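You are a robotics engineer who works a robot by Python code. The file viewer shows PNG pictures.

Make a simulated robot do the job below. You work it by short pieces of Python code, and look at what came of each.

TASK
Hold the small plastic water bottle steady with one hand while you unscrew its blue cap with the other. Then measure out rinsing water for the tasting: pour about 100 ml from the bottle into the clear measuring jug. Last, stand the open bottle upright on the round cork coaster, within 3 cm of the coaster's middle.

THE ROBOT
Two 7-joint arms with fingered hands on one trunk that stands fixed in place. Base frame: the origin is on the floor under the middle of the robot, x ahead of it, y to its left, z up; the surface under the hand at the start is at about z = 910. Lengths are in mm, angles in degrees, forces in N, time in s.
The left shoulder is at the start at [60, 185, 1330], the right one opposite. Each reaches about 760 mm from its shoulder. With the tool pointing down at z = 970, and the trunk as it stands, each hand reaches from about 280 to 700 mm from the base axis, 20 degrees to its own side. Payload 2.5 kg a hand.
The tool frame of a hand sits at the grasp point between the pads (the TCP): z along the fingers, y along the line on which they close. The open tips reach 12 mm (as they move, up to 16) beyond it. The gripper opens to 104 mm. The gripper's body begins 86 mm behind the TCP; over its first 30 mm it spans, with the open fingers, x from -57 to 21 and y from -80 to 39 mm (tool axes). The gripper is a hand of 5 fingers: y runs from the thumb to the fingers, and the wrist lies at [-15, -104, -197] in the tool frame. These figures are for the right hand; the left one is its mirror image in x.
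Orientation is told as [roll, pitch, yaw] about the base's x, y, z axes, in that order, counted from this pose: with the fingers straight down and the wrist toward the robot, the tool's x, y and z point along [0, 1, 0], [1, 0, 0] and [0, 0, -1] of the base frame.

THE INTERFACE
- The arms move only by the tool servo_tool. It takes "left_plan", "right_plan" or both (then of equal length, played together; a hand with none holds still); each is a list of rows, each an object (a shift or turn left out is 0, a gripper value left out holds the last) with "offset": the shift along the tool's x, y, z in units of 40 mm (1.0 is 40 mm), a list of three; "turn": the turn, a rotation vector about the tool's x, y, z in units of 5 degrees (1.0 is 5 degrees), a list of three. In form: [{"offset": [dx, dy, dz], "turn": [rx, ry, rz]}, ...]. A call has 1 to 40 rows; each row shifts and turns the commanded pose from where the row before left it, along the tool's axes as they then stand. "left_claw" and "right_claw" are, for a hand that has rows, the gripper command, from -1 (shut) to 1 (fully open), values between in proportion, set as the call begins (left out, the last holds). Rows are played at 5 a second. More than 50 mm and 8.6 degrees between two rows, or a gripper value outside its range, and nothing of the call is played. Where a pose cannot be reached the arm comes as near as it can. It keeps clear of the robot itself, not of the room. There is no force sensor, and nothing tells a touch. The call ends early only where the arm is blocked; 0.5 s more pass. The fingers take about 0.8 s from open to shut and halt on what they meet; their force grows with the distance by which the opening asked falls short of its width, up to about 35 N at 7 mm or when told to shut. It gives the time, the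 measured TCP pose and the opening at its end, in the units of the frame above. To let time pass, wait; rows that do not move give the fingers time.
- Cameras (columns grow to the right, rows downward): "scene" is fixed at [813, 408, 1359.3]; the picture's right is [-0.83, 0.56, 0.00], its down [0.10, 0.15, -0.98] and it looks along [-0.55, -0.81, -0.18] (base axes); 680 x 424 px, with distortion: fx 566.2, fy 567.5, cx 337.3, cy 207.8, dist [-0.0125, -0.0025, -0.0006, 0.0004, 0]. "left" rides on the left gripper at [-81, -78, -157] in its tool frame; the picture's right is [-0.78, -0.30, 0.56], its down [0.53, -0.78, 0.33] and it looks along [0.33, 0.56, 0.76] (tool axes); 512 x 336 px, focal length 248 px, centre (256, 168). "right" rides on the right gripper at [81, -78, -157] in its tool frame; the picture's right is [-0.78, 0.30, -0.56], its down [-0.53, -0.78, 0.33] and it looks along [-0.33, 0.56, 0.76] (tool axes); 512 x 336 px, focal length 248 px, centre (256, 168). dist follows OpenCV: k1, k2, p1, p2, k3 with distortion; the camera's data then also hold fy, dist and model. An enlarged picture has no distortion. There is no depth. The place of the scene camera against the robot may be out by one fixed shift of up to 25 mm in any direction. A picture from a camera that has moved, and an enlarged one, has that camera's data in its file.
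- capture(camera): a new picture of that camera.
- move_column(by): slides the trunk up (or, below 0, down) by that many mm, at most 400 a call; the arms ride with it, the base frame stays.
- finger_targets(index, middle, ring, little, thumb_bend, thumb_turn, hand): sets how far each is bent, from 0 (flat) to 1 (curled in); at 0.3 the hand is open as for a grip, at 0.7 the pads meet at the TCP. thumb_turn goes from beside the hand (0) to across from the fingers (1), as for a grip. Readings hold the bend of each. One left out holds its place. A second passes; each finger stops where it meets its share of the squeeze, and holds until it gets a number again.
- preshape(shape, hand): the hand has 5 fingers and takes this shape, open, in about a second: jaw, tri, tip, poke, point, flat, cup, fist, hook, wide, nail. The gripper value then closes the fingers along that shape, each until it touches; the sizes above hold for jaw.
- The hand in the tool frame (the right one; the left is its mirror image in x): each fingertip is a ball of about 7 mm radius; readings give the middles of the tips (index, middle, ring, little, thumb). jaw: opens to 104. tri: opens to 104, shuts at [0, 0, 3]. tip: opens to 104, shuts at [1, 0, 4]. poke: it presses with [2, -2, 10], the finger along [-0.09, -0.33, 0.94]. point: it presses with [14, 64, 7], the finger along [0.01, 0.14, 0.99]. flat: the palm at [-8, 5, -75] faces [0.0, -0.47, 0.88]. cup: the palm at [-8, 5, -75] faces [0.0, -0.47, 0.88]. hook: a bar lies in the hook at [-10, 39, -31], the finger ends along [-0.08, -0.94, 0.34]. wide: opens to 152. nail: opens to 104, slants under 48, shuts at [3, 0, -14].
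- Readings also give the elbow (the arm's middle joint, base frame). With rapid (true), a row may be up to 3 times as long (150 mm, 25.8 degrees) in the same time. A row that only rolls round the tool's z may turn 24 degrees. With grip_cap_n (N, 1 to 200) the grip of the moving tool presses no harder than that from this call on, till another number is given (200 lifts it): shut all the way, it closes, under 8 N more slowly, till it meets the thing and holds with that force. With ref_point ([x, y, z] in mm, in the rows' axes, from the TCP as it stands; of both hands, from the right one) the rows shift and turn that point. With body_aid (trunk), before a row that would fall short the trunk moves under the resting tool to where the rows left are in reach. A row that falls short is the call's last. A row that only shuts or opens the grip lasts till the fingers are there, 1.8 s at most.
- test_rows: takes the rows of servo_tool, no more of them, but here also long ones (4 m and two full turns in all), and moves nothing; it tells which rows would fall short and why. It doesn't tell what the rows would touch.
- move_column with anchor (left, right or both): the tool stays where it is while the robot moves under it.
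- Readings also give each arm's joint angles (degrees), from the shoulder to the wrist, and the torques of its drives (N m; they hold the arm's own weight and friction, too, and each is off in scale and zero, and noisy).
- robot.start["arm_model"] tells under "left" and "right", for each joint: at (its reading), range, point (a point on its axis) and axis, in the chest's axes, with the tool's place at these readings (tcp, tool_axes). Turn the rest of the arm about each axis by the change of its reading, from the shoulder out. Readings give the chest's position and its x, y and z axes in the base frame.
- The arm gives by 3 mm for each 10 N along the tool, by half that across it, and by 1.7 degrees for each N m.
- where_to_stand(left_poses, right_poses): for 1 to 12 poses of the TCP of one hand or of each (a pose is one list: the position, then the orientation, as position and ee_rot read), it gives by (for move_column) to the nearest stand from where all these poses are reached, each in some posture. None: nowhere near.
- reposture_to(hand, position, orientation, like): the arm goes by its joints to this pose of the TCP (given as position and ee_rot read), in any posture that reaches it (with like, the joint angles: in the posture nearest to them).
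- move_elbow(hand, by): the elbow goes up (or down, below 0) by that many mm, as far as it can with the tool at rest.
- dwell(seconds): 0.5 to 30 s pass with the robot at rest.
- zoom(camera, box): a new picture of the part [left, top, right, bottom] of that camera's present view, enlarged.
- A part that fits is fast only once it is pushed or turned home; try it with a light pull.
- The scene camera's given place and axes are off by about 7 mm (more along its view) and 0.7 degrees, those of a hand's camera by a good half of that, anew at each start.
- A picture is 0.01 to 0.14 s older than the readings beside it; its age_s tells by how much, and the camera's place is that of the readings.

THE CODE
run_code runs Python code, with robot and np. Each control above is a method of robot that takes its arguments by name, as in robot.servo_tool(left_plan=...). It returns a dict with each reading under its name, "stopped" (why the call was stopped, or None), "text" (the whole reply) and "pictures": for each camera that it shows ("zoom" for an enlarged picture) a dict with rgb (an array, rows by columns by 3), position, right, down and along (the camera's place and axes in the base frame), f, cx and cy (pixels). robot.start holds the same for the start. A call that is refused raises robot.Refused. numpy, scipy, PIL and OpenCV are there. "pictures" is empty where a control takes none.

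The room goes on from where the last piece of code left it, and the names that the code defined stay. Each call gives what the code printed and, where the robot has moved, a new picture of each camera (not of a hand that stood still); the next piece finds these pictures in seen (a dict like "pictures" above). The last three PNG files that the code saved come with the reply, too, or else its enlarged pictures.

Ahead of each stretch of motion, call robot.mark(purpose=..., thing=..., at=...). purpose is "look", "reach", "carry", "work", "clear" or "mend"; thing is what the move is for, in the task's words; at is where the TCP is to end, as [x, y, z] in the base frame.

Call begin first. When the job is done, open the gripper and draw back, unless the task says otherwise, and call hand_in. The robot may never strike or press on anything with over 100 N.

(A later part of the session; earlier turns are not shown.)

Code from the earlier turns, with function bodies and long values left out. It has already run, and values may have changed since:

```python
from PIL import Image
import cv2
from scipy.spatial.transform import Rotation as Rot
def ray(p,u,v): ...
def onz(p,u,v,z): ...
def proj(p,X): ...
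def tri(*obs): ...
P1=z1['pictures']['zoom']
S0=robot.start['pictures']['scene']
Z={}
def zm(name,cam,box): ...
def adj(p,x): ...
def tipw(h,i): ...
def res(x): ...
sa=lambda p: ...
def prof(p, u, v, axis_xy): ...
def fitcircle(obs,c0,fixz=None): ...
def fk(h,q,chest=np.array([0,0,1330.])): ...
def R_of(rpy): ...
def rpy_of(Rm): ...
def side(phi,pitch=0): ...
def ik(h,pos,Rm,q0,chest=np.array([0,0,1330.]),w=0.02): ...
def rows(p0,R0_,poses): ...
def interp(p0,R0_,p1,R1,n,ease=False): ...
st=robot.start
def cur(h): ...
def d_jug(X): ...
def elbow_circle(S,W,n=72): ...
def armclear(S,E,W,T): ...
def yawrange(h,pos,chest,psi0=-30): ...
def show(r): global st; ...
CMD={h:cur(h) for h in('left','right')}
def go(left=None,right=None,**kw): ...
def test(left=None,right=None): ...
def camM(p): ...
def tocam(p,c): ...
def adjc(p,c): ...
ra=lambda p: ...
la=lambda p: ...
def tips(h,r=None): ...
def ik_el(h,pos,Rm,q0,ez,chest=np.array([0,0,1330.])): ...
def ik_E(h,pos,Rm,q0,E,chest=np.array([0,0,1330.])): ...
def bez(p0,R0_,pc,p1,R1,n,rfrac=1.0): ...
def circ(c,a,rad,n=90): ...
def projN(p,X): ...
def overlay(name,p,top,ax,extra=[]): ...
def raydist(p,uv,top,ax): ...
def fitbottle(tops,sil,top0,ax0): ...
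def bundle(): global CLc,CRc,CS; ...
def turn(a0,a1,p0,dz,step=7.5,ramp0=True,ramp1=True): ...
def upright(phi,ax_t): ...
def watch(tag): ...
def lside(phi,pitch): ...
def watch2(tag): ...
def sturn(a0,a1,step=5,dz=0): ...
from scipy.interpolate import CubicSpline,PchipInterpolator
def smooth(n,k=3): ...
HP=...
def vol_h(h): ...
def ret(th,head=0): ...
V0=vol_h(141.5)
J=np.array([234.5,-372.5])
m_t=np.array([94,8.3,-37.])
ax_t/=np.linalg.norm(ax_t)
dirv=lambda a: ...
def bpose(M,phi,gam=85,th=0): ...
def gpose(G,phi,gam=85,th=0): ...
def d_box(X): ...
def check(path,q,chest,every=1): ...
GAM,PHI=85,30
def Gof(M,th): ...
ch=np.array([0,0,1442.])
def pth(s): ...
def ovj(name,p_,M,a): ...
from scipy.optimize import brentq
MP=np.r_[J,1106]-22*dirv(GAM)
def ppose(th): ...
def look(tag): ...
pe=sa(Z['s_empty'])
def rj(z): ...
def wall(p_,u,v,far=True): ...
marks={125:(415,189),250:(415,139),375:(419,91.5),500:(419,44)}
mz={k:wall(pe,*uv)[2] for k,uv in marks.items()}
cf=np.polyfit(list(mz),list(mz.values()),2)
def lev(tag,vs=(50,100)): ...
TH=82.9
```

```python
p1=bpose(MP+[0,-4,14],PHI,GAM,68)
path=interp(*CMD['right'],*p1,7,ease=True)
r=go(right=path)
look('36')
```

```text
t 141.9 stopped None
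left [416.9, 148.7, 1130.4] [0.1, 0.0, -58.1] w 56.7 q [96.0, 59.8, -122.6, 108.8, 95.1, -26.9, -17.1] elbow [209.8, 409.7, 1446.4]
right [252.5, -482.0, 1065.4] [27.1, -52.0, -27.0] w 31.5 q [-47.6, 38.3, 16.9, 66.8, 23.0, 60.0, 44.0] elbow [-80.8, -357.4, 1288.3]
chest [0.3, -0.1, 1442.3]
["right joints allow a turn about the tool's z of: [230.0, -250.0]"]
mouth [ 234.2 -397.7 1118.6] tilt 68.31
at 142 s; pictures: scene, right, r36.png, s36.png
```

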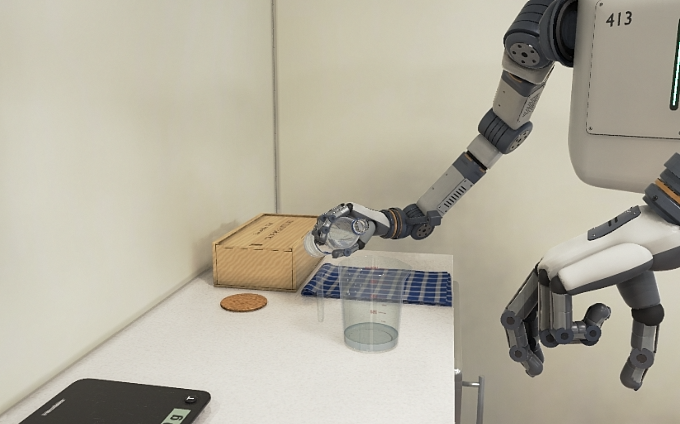

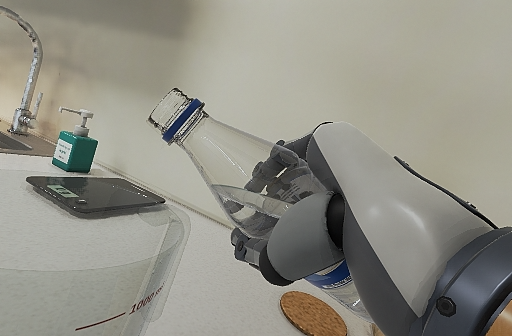

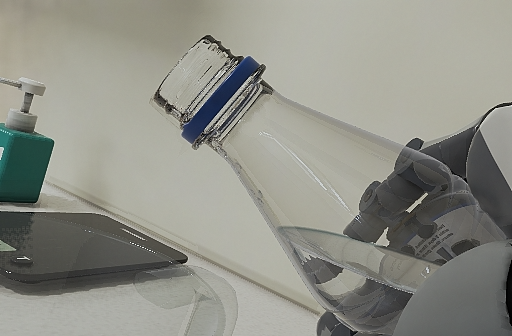

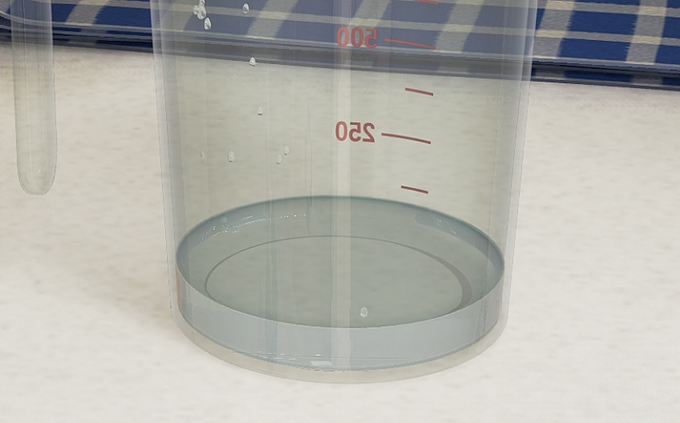

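```python
p36=sa(Z['s36'])
# surface circle: centre fixed in depth by the jug's axis
def fitlevel(uvs):
    lat=p36['right'][:2]/np.linalg.norm(p36['right'][:2])
    def f(x):
        U_=projN(p36,circ(np.r_[J+lat*x[0],x[2]],np.array([0,0,1.]),x[1],3000))
        return [np.min(np.linalg.norm(U_-uv,axis=1)) for uv in uvs]
    from scipy.optimize import minimize
    s=minimize(lambda x:np.sum(np.square(f(x))),[1.5,49,927],method='Nelder-Mead');return s.x,np.round(f(s.x),1)
xs,e=fitlevel([(176,262),(504,265),(335,196),(345,327),(250,205),(430,208),(240,313),(450,311)]);print(xs,e)
lat=p36['right'][:2]/np.linalg.norm(p36['right'][:2])
zf=brentq(lambda z:projN(p36,circ(np.r_[J+lat*xs[0],z],np.array([0,0,1.]),xs[1]-0.7,400))[:,1].max()-370,900,925)
print('floor',zf,'depth',xs[2]-zf,'ml',np.pi*(xs[1]-0.35)**2*(xs[2]-zf)/1000)
J0=J.copy();J=J+lat*xs[0]
for extra in(0,2):
    rj=lambda z:xs[1]+extra+(z-xs[2])*0.054
    mz={k:wall(pe,*uv)[2] for k,uv in marks.items()};print('by marks',np.polyval(np.polyfit(list(mz.values()),list(mz),2),xs[2]))
J=J0
zm('r36c','right',[260,275,370,336])
```

```text
[  1.6  48.8 926.9] [0.4 1.3 1.  1.  1.4 0.6 1.4 2.1]
floor 913.7176149049017 depth 13.194363804328987 ml 97.47522514652691
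by marks 86.5584778720812
by marks 93.4211954817174
at 142 s; pictures: r36c.png
```

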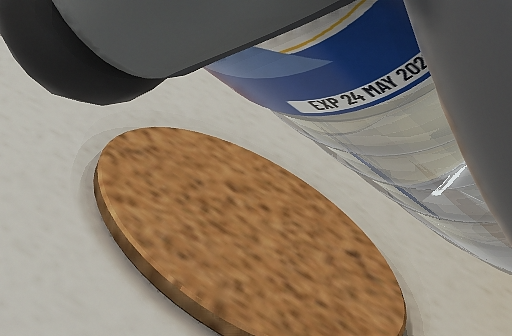

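```python
sc=[(99,230),(355,137),(556,202),(300,298),(200,155),(480,152),(160,282),(480,262)]
rc=[(98,160),(115,133),(160,127),(230,145),(310,194),(380,262),(404,310),(112,212),(160,268),(240,322)]
print(fitcircle([(sa(Z['s_coaster']),sc),(ra(Z['r36c']),rc)],[341,-678,48,917]))
print(fitcircle([(ra(Z['r36c']),rc)],[341,-678,48,917],917),fitcircle([(sa(Z['s_coaster']),sc)],[341,-678,48,917],917))
print('box',onz(sa(P1),407,228,911),onz(sa(P1),640,245,911))
q=np.array(st['right_joint angles'])
for phi in(-8,-4,0,4):
  for dz in(1350,1325):
    pc_=bpose(np.r_[343+5,-675+5,917+214],phi);print(phi,dz,end=' ');check([pc_],q,np.array([0,0,float(dz)]))
```

```text
(array([ 344.9, -677.1,   49.6,  916.4]), array([-0.9, -0.9,  1.9,  1.6, -0.5, -0.9,  1.3,  0.6, -0.6,  1. ,  0.6,
        0.4, -0.8, -0.2,  1. , -1.3, -1.6, -1.8]))
(array([ 345.5, -677.6,   49.1,  917. ]), array([ 0. ,  0.8,  0. , -0.3, -1.5, -0.6,  1.2, -0.3, -0.4, -0.6])) (array([ 345.8, -672.5,   49.8,  917. ]), array([-0.4, -0. ,  0.3,  0.4,  0.5, -0.4,  0.5, -0.9]))
box [ 355.4 -818.9  911. ] [ 214.9 -675.6  911. ]
-8 1350 0 q [-7. 43. 17. 45. 49. 28. 86.] e 0.0 jug: hand 106 bottle 196 arm 39 -2 box 32 95 70 zmin 918
-8 1325 0 q [-13.  42.  23.  54.  55.  23.  78.] e 0.0 jug: hand 106 bottle 196 arm 43 -7 box 32 95 70 zmin 918
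-4 1350 0 q [-7. 46. 12. 41. 44. 32. 96.] e 0.0 jug: hand 114 bottle 196 arm 49 8 box 31 86 70 zmin 918
-4 1325 0 q [-14.  47.  17.  51.  52.  26.  88.] e 0.0 jug: hand 114 bottle 196 arm 55 1 box 31 86 70 zmin 918
0 1350 0 q [ -5.  48.   7.  35.  38.  36. 105.] e 0.0 jug: hand 123 bottle 196 arm 58 19 box 30 76 70 zmin 918
0 1325 0 q [-14.  50.  12.  47.  47.  30.  98.] e 0.0 jug: hand 123 bottle 196 arm 66 9 box 30 76 70 zmin 918
4 1350 0 q [ -1.  50.   3.  27.  30.  42. 115.] e 0.1 jug: hand 132 bottle 196 arm 62 32 box 27 67 70 zmin 918
4 1325 0 q [-12.  53.   7.  42.  42.  35. 108.] e 0.0 jug: hand 132 bottle 196 arm 74 18 box 27 67 70 zmin 918
at 142 s; pictures: none, as the robot has not moved
```

```python
CT=np.array([347.,-674.]);p0_,Rc=CMD['right'];Gc=p0_+Rc@(m_t-95*ax_t)
Gend=np.r_[CT,917+119+95]
keyt2=[0,0.3,0.62,1]
KG2=np.array([Gc,Gof(MP+[8,-50,68],42),[292,-585,1128],Gend])
g2=PchipInterpolator(keyt2,KG2);ph2=PchipInterpolator(keyt2,[30,27,15,0]);t2=PchipInterpolator(keyt2,[68,42,13,0])
path=[gpose(g2(s),float(ph2(s)),GAM,float(t2(s))) for s in smooth(24,4)]
rr=rows(*CMD['right'],path);print(max(np.linalg.norm(r['turn'])*5 for r in rr),max(np.linalg.norm(r['offset'])*40 for r in rr))
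q=check(path,np.array(st['right_joint angles']),ch,3)
check([(path[-1][0]-[0,0,95],path[-1][1])],q,ch-[0,0,85])
test(right=path)
```

```text
5.54178928510375 19.316615597193636
0 q [-47.  39.  16.  66.  23.  60.  45.] e 0.0 jug: hand 30 bottle 19 arm 136 110 box 156 234 87 zmin 1013
3 q [-48.  40.  16.  66.  26.  61.  52.] e 0.0 jug: hand 28 bottle 27 arm 136 110 box 149 232 82 zmin 1005
6 q [-47.  42.  14.  64.  30.  61.  64.] e 0.0 jug: hand 33 bottle 47 arm 135 107 box 132 223 75 zmin 998
9 q [-44.  44.  13.  62.  35.  59.  77.] e 0.0 jug: hand 54 bottle 75 arm 128 101 box 111 205 70 zmin 997
12 q [-37.  47.  12.  59.  41.  53.  90.] e 0.0 jug: hand 93 bottle 108 arm 115 88 box 92 174 71 zmin 1004
15 q [-29.  48.  10.  54.  44.  47.  96.] e 0.0 jug: hand 109 bottle 136 arm 108 80 box 82 148 75 zmin 1008
18 q [-19.  50.   7.  47.  46.  40. 101.] e 0.0 jug: hand 120 bottle 168 arm 107 80 box 76 128 75 zmin 1011
21 q [ -8.  50.   3.  37.  45.  37. 104.] e 0.0 jug: hand 134 bottle 195 arm 107 85 box 71 113 71 zmin 1013
23 q [ -5.  50.   2.  34.  44.  37. 104.] e 0.0 jug: hand 137 bottle 201 arm 107 87 box 70 110 69 zmin 1013
0 q [  0.  49.  -2.  27.  41.  40. 108.] e 0.0 jug: hand 127 bottle 200 arm 57 28 box 27 73 66 zmin 918
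['every row is in reach', 'right fingertips at the last pose, as now bent (base frame): [[380.0, -694.0, 1138.0], [379.0, -689.0, 1120.0], [376.0, -693.0, 1105.0], [364.0, -704.0, 1090.0], [378.0, -656.0, 1131.0]]']
at 142 s; pictures: scene
```

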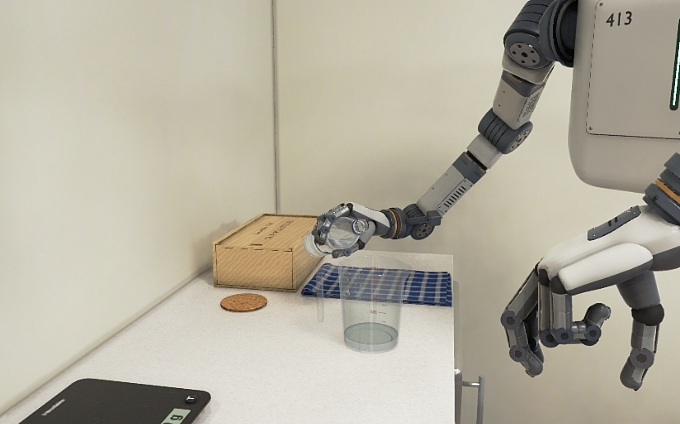

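```python
robot.mark(purpose='carry',thing='water bottle',at=list(map(float,path[-1][0]-[0,0,95])))
r=go(right=path);print(r['right_fingertips'],r['right_joint torques'],CMD['right'][0],rpy_of(CMD['right'][1]))
zm('s37','scene',[180,150,320,320]);zm('r37','right',[120,60,400,330])
```

```text
t 147.0 stopped None
left [417.1, 148.6, 1130.4] [0.1, 0.0, -58.1] w 56.7 q [96.0, 59.8, -122.6, 108.8, 95.1, -26.9, -17.0] elbow [209.8, 409.7, 1446.4]
right [379.8, -672.6, 1131.0] [87.2, -4.9, -90.2] w 31.6 q [-5.9, 50.1, 2.9, 35.4, 44.5, 36.8, 103.3] elbow [62.5, -393.3, 1265.3]
chest [0.4, -0.3, 1442.3]
["right joints allow a turn about the tool's z of: [50.0, -10.0]"]
[[6.3, 20.9, 2.0], [-11.5, 13.7, 0.3], [-26.6, 17.3, -1.0], [-43.0, 27.2, -11.8], [2.0, -18.3, 0.5]] [4.45, 10.38, 3.63, 1.94, 0.45, 1.65, -0.14] [ 379.2 -673.4 1129.9] [ 87.1  -4.6 -90. ]
at 147 s; pictures: scene, right, s37.png, r37.png
```

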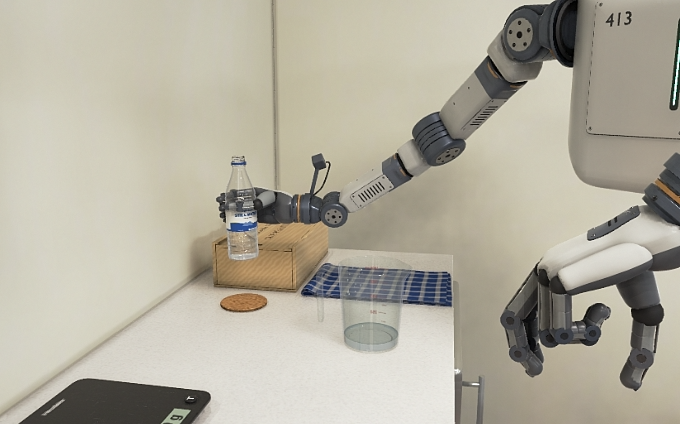

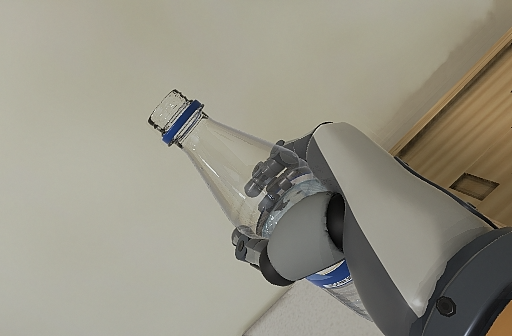

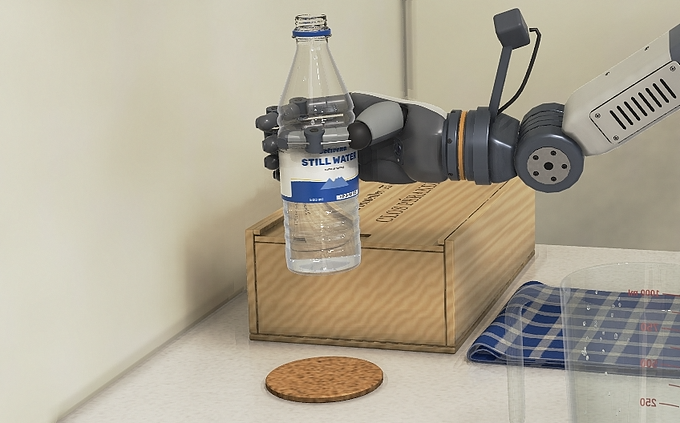

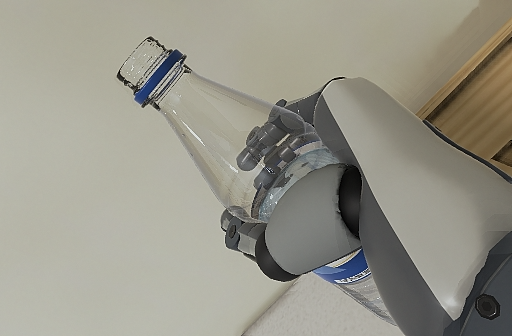

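```python
p,r_=cur('right');M=p+r_@m_t;a=r_@ax_t
for uv in[(296,20),(327,18),(279,160),(358,155),(286,255),(361,252)]:print(uv,np.round(raydist(sa(Z['s37']),uv,M,a),1))
r=robot.move_column(by=-80);show(r)
for h in CMD: CMD[h]=(CMD[h][0]+[0,0,-80],CMD[h][1])
print(r['right_joint torques'])
zm('s38','scene',[190,190,310,320]);zm('r38','right',[230,200,420,336])
p,r_=cur('right');M=p+r_@m_t;a=r_@ax_t;print(M,M-214*a)
overlay('o1',sa(Z['s38']),M,a,[np.array([345,-676,917.])])
```

```text
(296, 20) [-12.4   3.4]
(327, 18) [12.5  2.1]
(279, 160) [-29.7 119.4]
(358, 155) [ 35.3 117. ]
(286, 255) [-26.4 201.1]
(361, 252) [ 36.  200.9]
t 148.5 stopped None
left [417.7, 149.9, 1050.3] [0.1, 0.0, -58.1] w 56.7 q [96.6, 59.8, -122.9, 109.1, 95.3, -27.0, -16.9] elbow [209.6, 410.0, 1366.9]
right [379.2, -673.4, 1051.3] [87.2, -5.0, -90.3] w 31.6 q [-6.5, 50.4, 3.0, 36.2, 45.5, 36.5, 102.7] elbow [59.0, -395.0, 1188.8]
chest [0.8, 0.8, 1360.6]
[]
[4.51, 10.03, 3.19, 2.07, 0.24, 1.73, -0.01]
[ 346.8 -673.2 1147.4] [ 347.1 -674.7  933.4]
at 149 s; pictures: scene, right, left, s38.png, r38.png, o1.png
```

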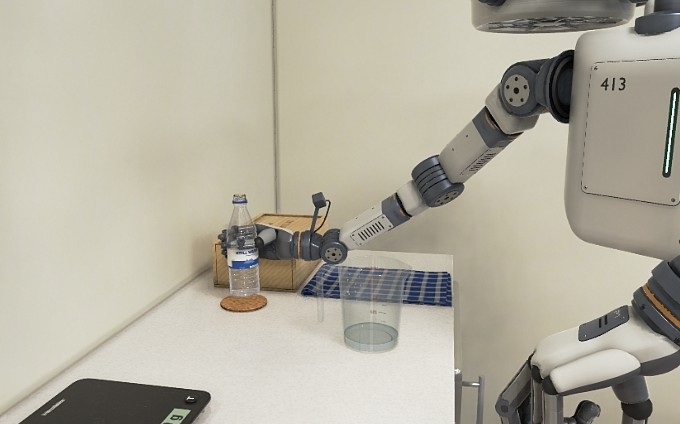

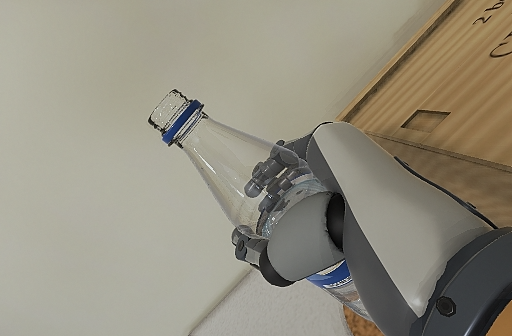

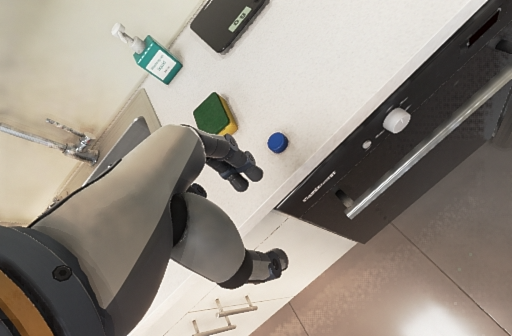

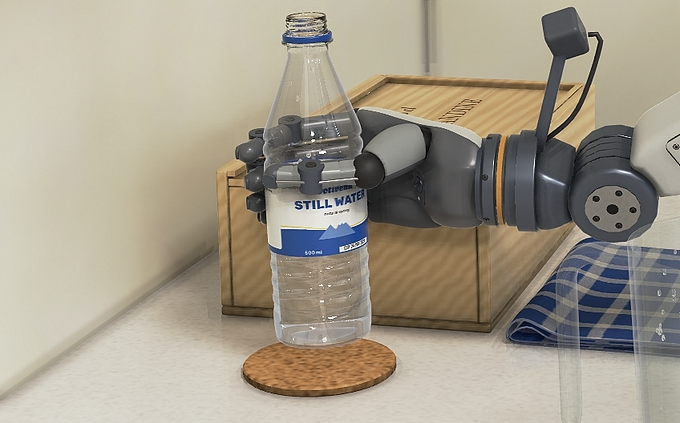

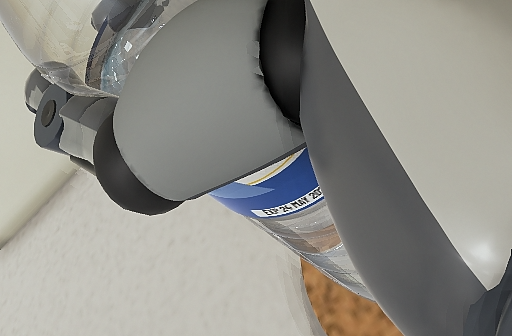

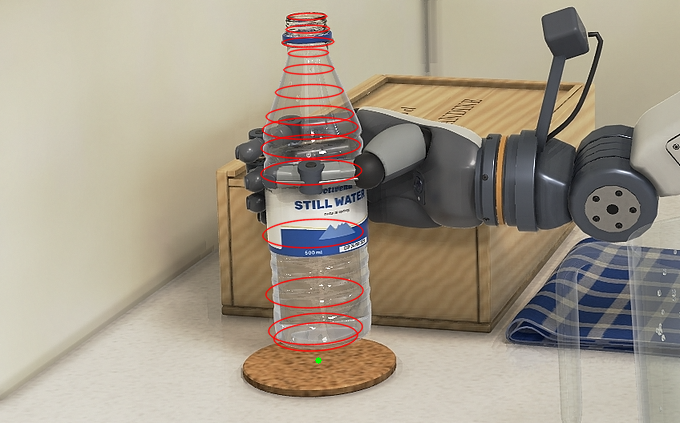

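```python
p,Rc=CMD['right'];G=p+Rc@(m_t-95*ax_t)
dR=Rot.from_rotvec(np.cross([0.022,-0.010,0],[0,0,1.])).as_matrix()
Rn=dR@Rc;pn=G+dR@(p-G)+[-1,0,-17.5]
print(dR@np.array([0.022,-0.010,1]))
robot.mark(purpose='carry',thing='water bottle',at=list(map(float,pn)))
r=go(right=interp(p,Rc,pn,Rn,7,ease=True));print(r['right_joint torques'],pn)
zm('s39','scene',[190,190,310,320]);zm('s39b','scene',[210,272,280,322])
```

```text
[-0.  0.  1.]
t 150.4 stopped None
left [417.6, 148.6, 1050.0] [0.1, 0.0, -58.1] w 56.7 q [96.6, 59.7, -123.0, 109.0, 95.3, -26.9, -16.9] elbow [209.5, 410.7, 1368.0]
right [378.6, -673.6, 1033.4] [88.1, -5.2, -90.3] w 31.6 q [7.2, 48.1, -6.9, 17.2, 38.3, 45.8, 111.1] elbow [101.8, -383.9, 1182.3]
chest [0.7, 0.8, 1360.6]
["right joints allow a turn about the tool's z of: [50.0, 0.0]"]
[4.57, 9.88, 1.87, 1.71, 0.49, 1.59, -0.06] [ 378.3 -673.4 1033.1]
at 150 s; pictures: scene, right, s39.png, s39b.png
```

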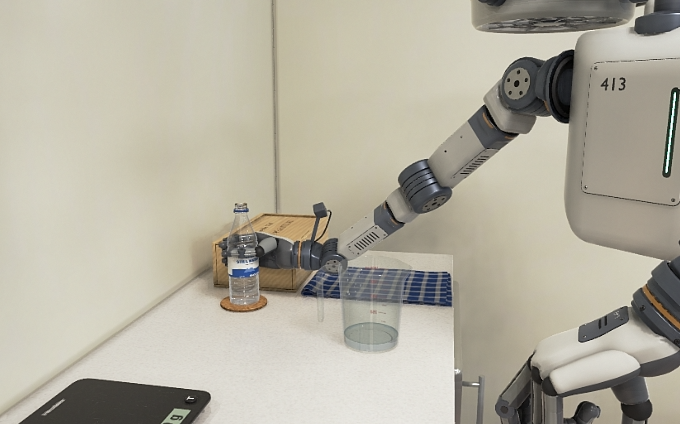

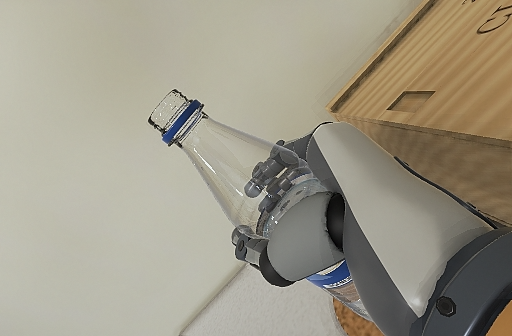

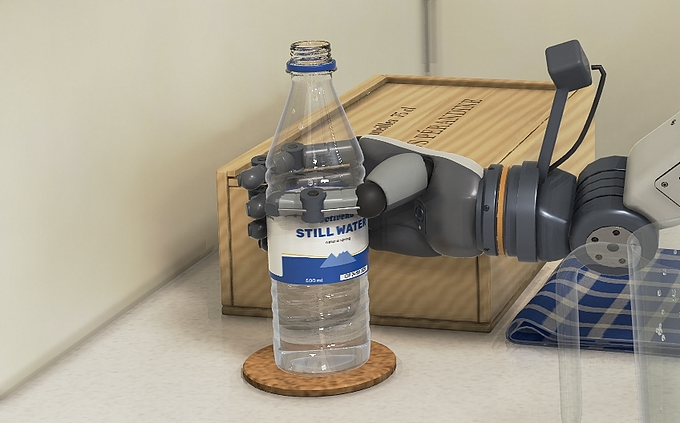

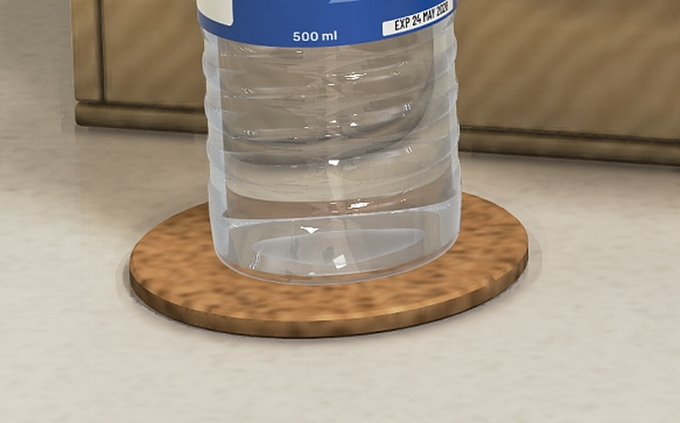

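```python
p,Rc=CMD['right']
t_=robot.test_rows(right_plan=rows(p,Rc,[(p+[0,0,-3.5],Rc)]))['text'];print(t_.split('\n')[0])
if t_.startswith('every'):
    r=go(right=interp(p,Rc,p+[0,0,-3.5],Rc,3))
else:
    r=robot.move_column(by=-3.5);show(r)
    for h in CMD: CMD[h]=(CMD[h][0]+[0,0,-3.5],CMD[h][1])
print(r['right_joint torques'])
zm('s40b','scene',[210,272,280,322])
```

```text
every row is in reach
t 151.3 stopped None
left [417.2, 148.9, 1050.0] [0.1, 0.0, -58.1] w 56.7 q [96.5, 59.7, -123.0, 108.9, 95.3, -26.9, -17.0] elbow [209.5, 410.7, 1368.0]
right [378.2, -672.7, 1032.7] [88.1, -5.4, -90.2] w 31.5 q [8.7, 47.3, -4.2, 14.7, 33.3, 46.9, 112.5] elbow [108.9, -380.3, 1180.5]
chest [-2.2, 0.0, 1361.6]
["right joints allow a turn about the tool's z of: [50.0, 0.0]"]
[2.75, 6.36, 0.95, 1.41, -0.03, 0.5, -0.19]
at 151 s; pictures: scene, s40b.png
```

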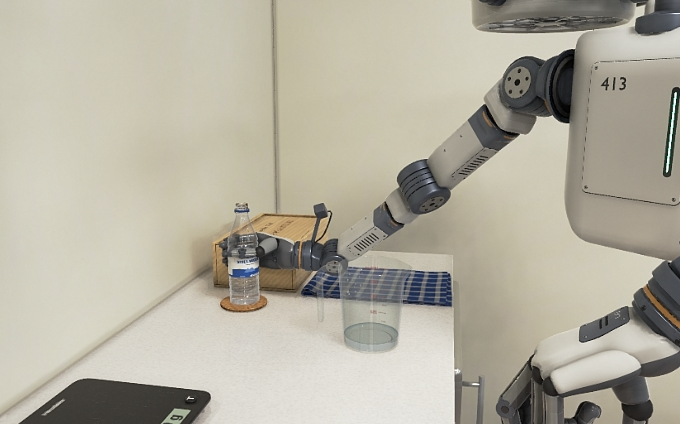

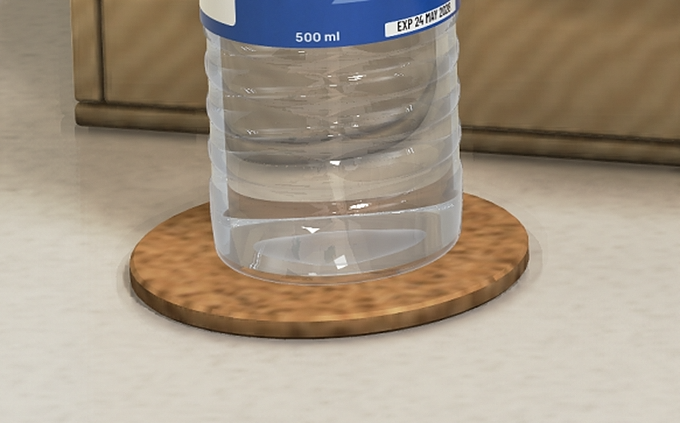

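```python
p,Rc=CMD['right'];zh=Rc[:,2]*[1,1,0];zh/=np.linalg.norm(zh)
END=p-zh*105+[0,15,200]
robot.mark(purpose='clear',thing='water bottle',at=list(map(float,END)))
r=go(right=[(p,Rc),(p+[0,0,1],Rc),(p+[0,0,2]-zh*1,Rc),(p+[0,0,4]-zh*4,Rc)],right_claw=1.0);print(r['right_fingertips'],r['right_joint torques'])
zm('s41','scene',[190,190,310,320]);zm('r41','right',[120,60,400,330])
```

```text
t 153.7 stopped None
left [417.6, 149.1, 1049.8] [0.1, 0.0, -58.1] w 56.7 q [96.7, 59.9, -122.9, 109.1, 95.4, -27.1, -17.0] elbow [211.2, 409.7, 1367.0]
right [373.9, -673.0, 1034.2] [88.4, -5.5, -90.2] w 101.4 q [4.0, 49.0, -8.1, 20.7, 43.2, 45.6, 109.2] elbow [93.5, -387.7, 1182.0]
chest [0.4, -0.4, 1358.7]
["right joints allow a turn about the tool's z of: [50.0, 0.0]"]
[[7.0, 58.1, 3.4], [-10.7, 58.5, 4.2], [-27.1, 60.3, 0.5], [-43.4, 56.4, -18.7], [-0.2, -59.2, 1.5]] [3.21, 8.85, 2.17, 1.4, 0.39, 0.95, -0.17]
at 154 s; pictures: scene, right, s41.png, r41.png
```

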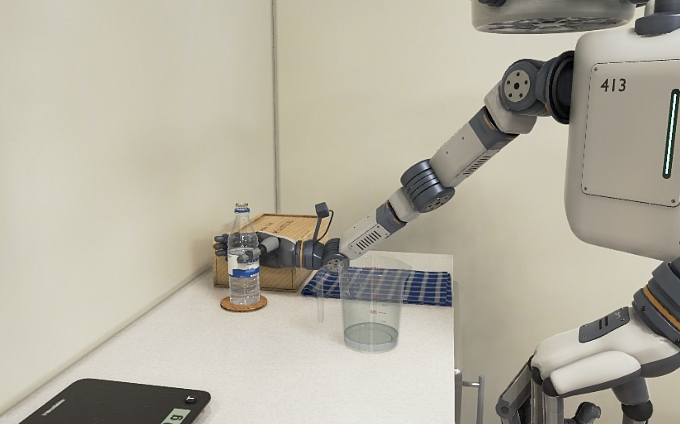

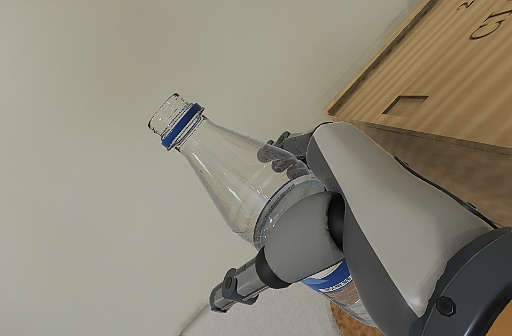

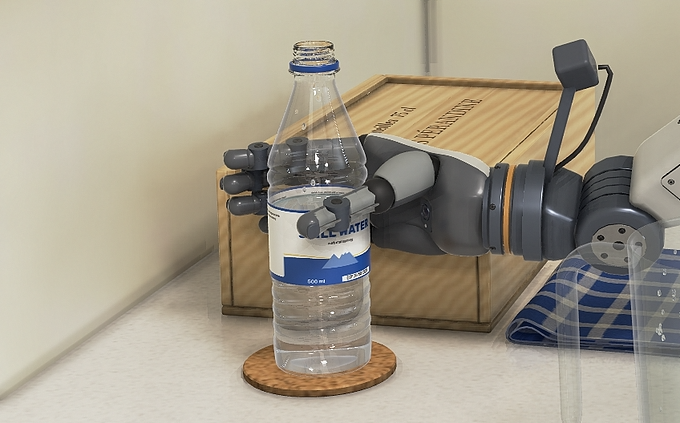

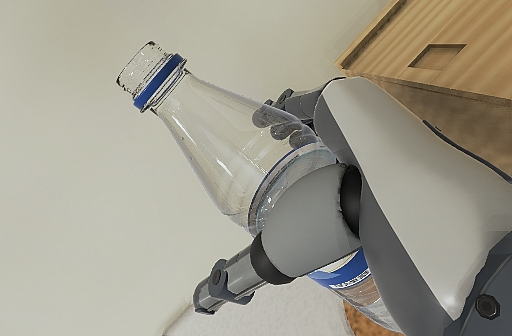

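```python
p,Rc=CMD['right']
KP=np.array([p,p-zh*8+[0,0,18],p-zh*17+[0,0,62],p-zh*60+[0,4,120],p-zh*115+[0,12,175]])
spR=PchipInterpolator([0,0.12,0.36,0.68,1],KP)
path=[(spR(s),Rc) for s in smooth(14,3)]
HO=np.array([[7,58,3,9],[-27,60,0,9],[-43,56,-19,9],[10,62,-30,12],[-30,62,-30,12],[-46,56,-45,11],[12,35,-72,13],[-46,35,-75,13],[-45,-10,-100,15],[0,-59,2,9],[0,-57,-25,12],[5,-50,-75,20],[-15,-40,-115,38],[-15,-75,-158,38]],float)
for pp,Rk in path:
    X=pp+HO[:,:3]@Rk.T;hh=X[:,2]-917;rb=np.interp(hh,HP[:,0],HP[:,1])+1
    db=np.hypot(np.maximum(np.linalg.norm(X[:,:2]-[343,-677],axis=1)-rb,0),np.maximum(hh-214,0))-HO[:,3]
    print((round((d_box(X)-HO[:,3]).min()),round(db.min())),end=' ')
t_=robot.test_rows(right_plan=rows(p,Rc,path))['text'];print(t_.split('\n')[0])
if t_.startswith('every'):
    robot.mark(purpose='clear',thing='water bottle',at=list(map(float,path[-1][0])))
    r=go(right=path)
    zm('s42','scene',[190,190,310,320]);zm('s42j','scene',[300,245,440,375]);zm('s42b','scene',[210,272,280,322])
```

```text
(23, 7) (21, 11) (18, 15) (18, 15) (26, 16) (38, 20) (51, 28) (64, 35) (79, 41) (96, 50) (114, 65) (127, 80) (135, 89) (137, 92) every row is in reach
t 157.0 stopped None
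left [417.5, 149.5, 1050.0] [0.1, 0.0, -58.1] w 56.7 q [96.4, 59.7, -123.0, 108.9, 95.3, -26.8, -17.1] elbow [213.3, 411.6, 1366.4]
right [259.8, -659.8, 1209.8] [88.3, -5.4, -90.3] w 101.4 q [-63.0, 40.4, 56.6, 88.5, 52.1, 17.4, 101.5] elbow [-110.1, -371.7, 1264.0]
chest [-0.3, 0.5, 1360.1]
["right joints allow a turn about the tool's z of: [10.0, -70.0]"]
at 157 s; pictures: scene, right, s42.png, s42j.png, s42b.png
```

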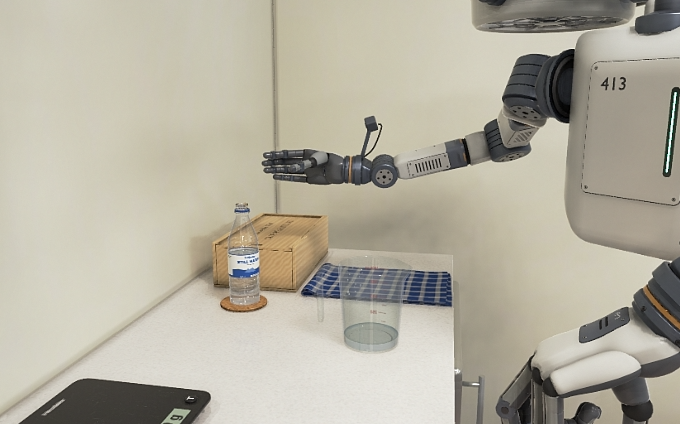

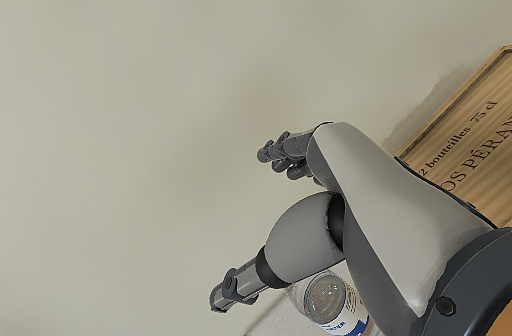

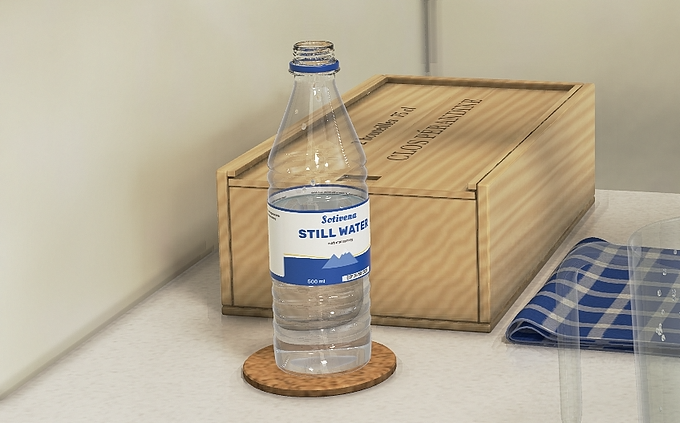

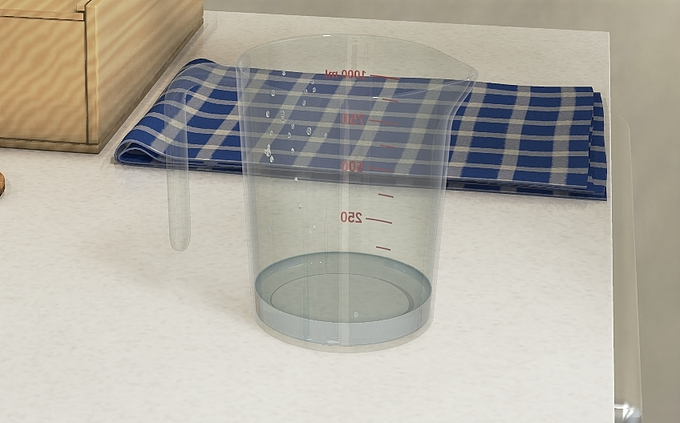

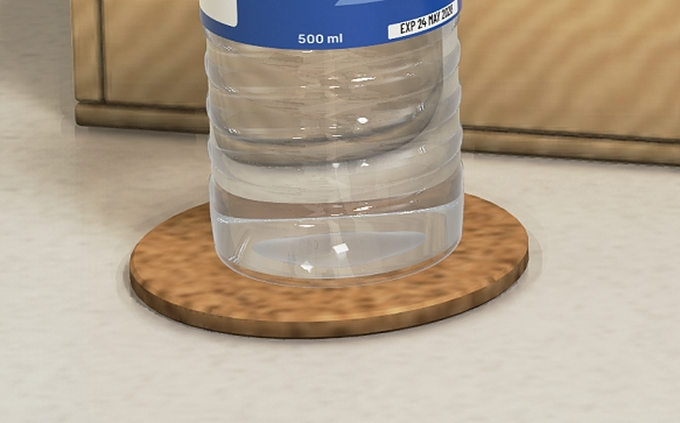

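```python
b,e=fitcircle([(sa(Z['s42b']),[(340,287),(290,284),(245,272),(400,280),(445,261)])],[343,-677,29,918],918);print('base',b,'coaster (same camera)',[345.8,-672.5],np.linalg.norm(b[:2]-[345.8,-672.5]))
zm('s43','scene',[215,228,275,272]);zm('l43','left',[230,100,330,180])
S9=robot.capture(camera='scene')['pictures']['scene']
Image.fromarray(np.abs(S9['rgb'].astype(int)-S0['rgb']).clip(0,85).astype(np.uint8)*3).save('diff.png')
p43=sa(Z['s43']);im=p43['rgb'].copy()
for v,c in((100,(255,0,0)),):
    h=brentq(lambda h:vol_h(h)-(V0-v),50,150);print('level h for',v,h)
    for u in projN(p43,circ(np.r_[b[:2],917+h],np.array([0,0,1.]),31,30)):cv2.circle(im,tuple(np.round(u).astype(int)),1,c,-1)
Image.fromarray(im).save('lev.png')
```

```text
base [ 343.4 -667.7   28.5  918. ] coaster (same camera) [345.8, -672.5] 5.342845091358926
level h for 100 107.80025031289082
at 157 s; pictures: l43.png, diff.png, lev.png
```

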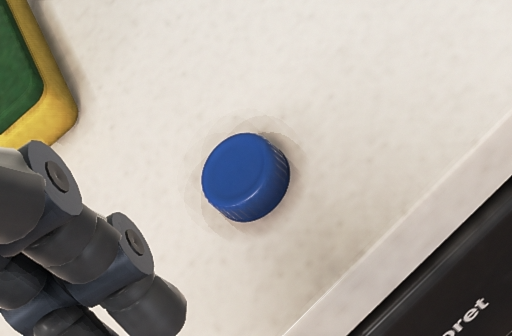

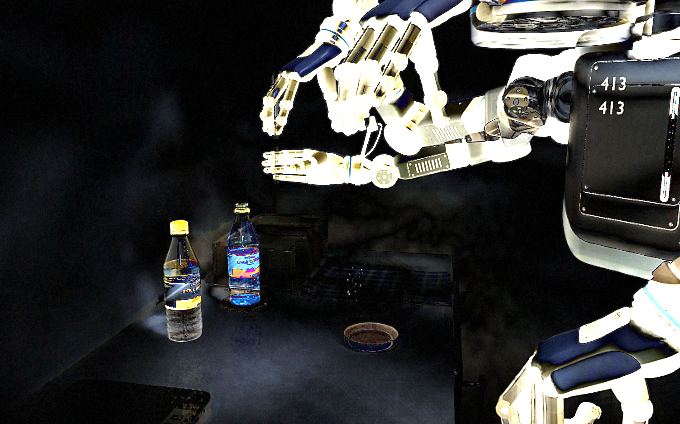

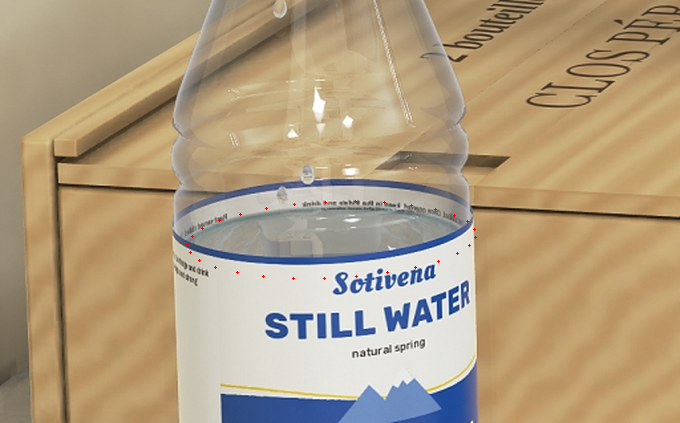

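Request:
hand_in()

```text
Handed in.
```

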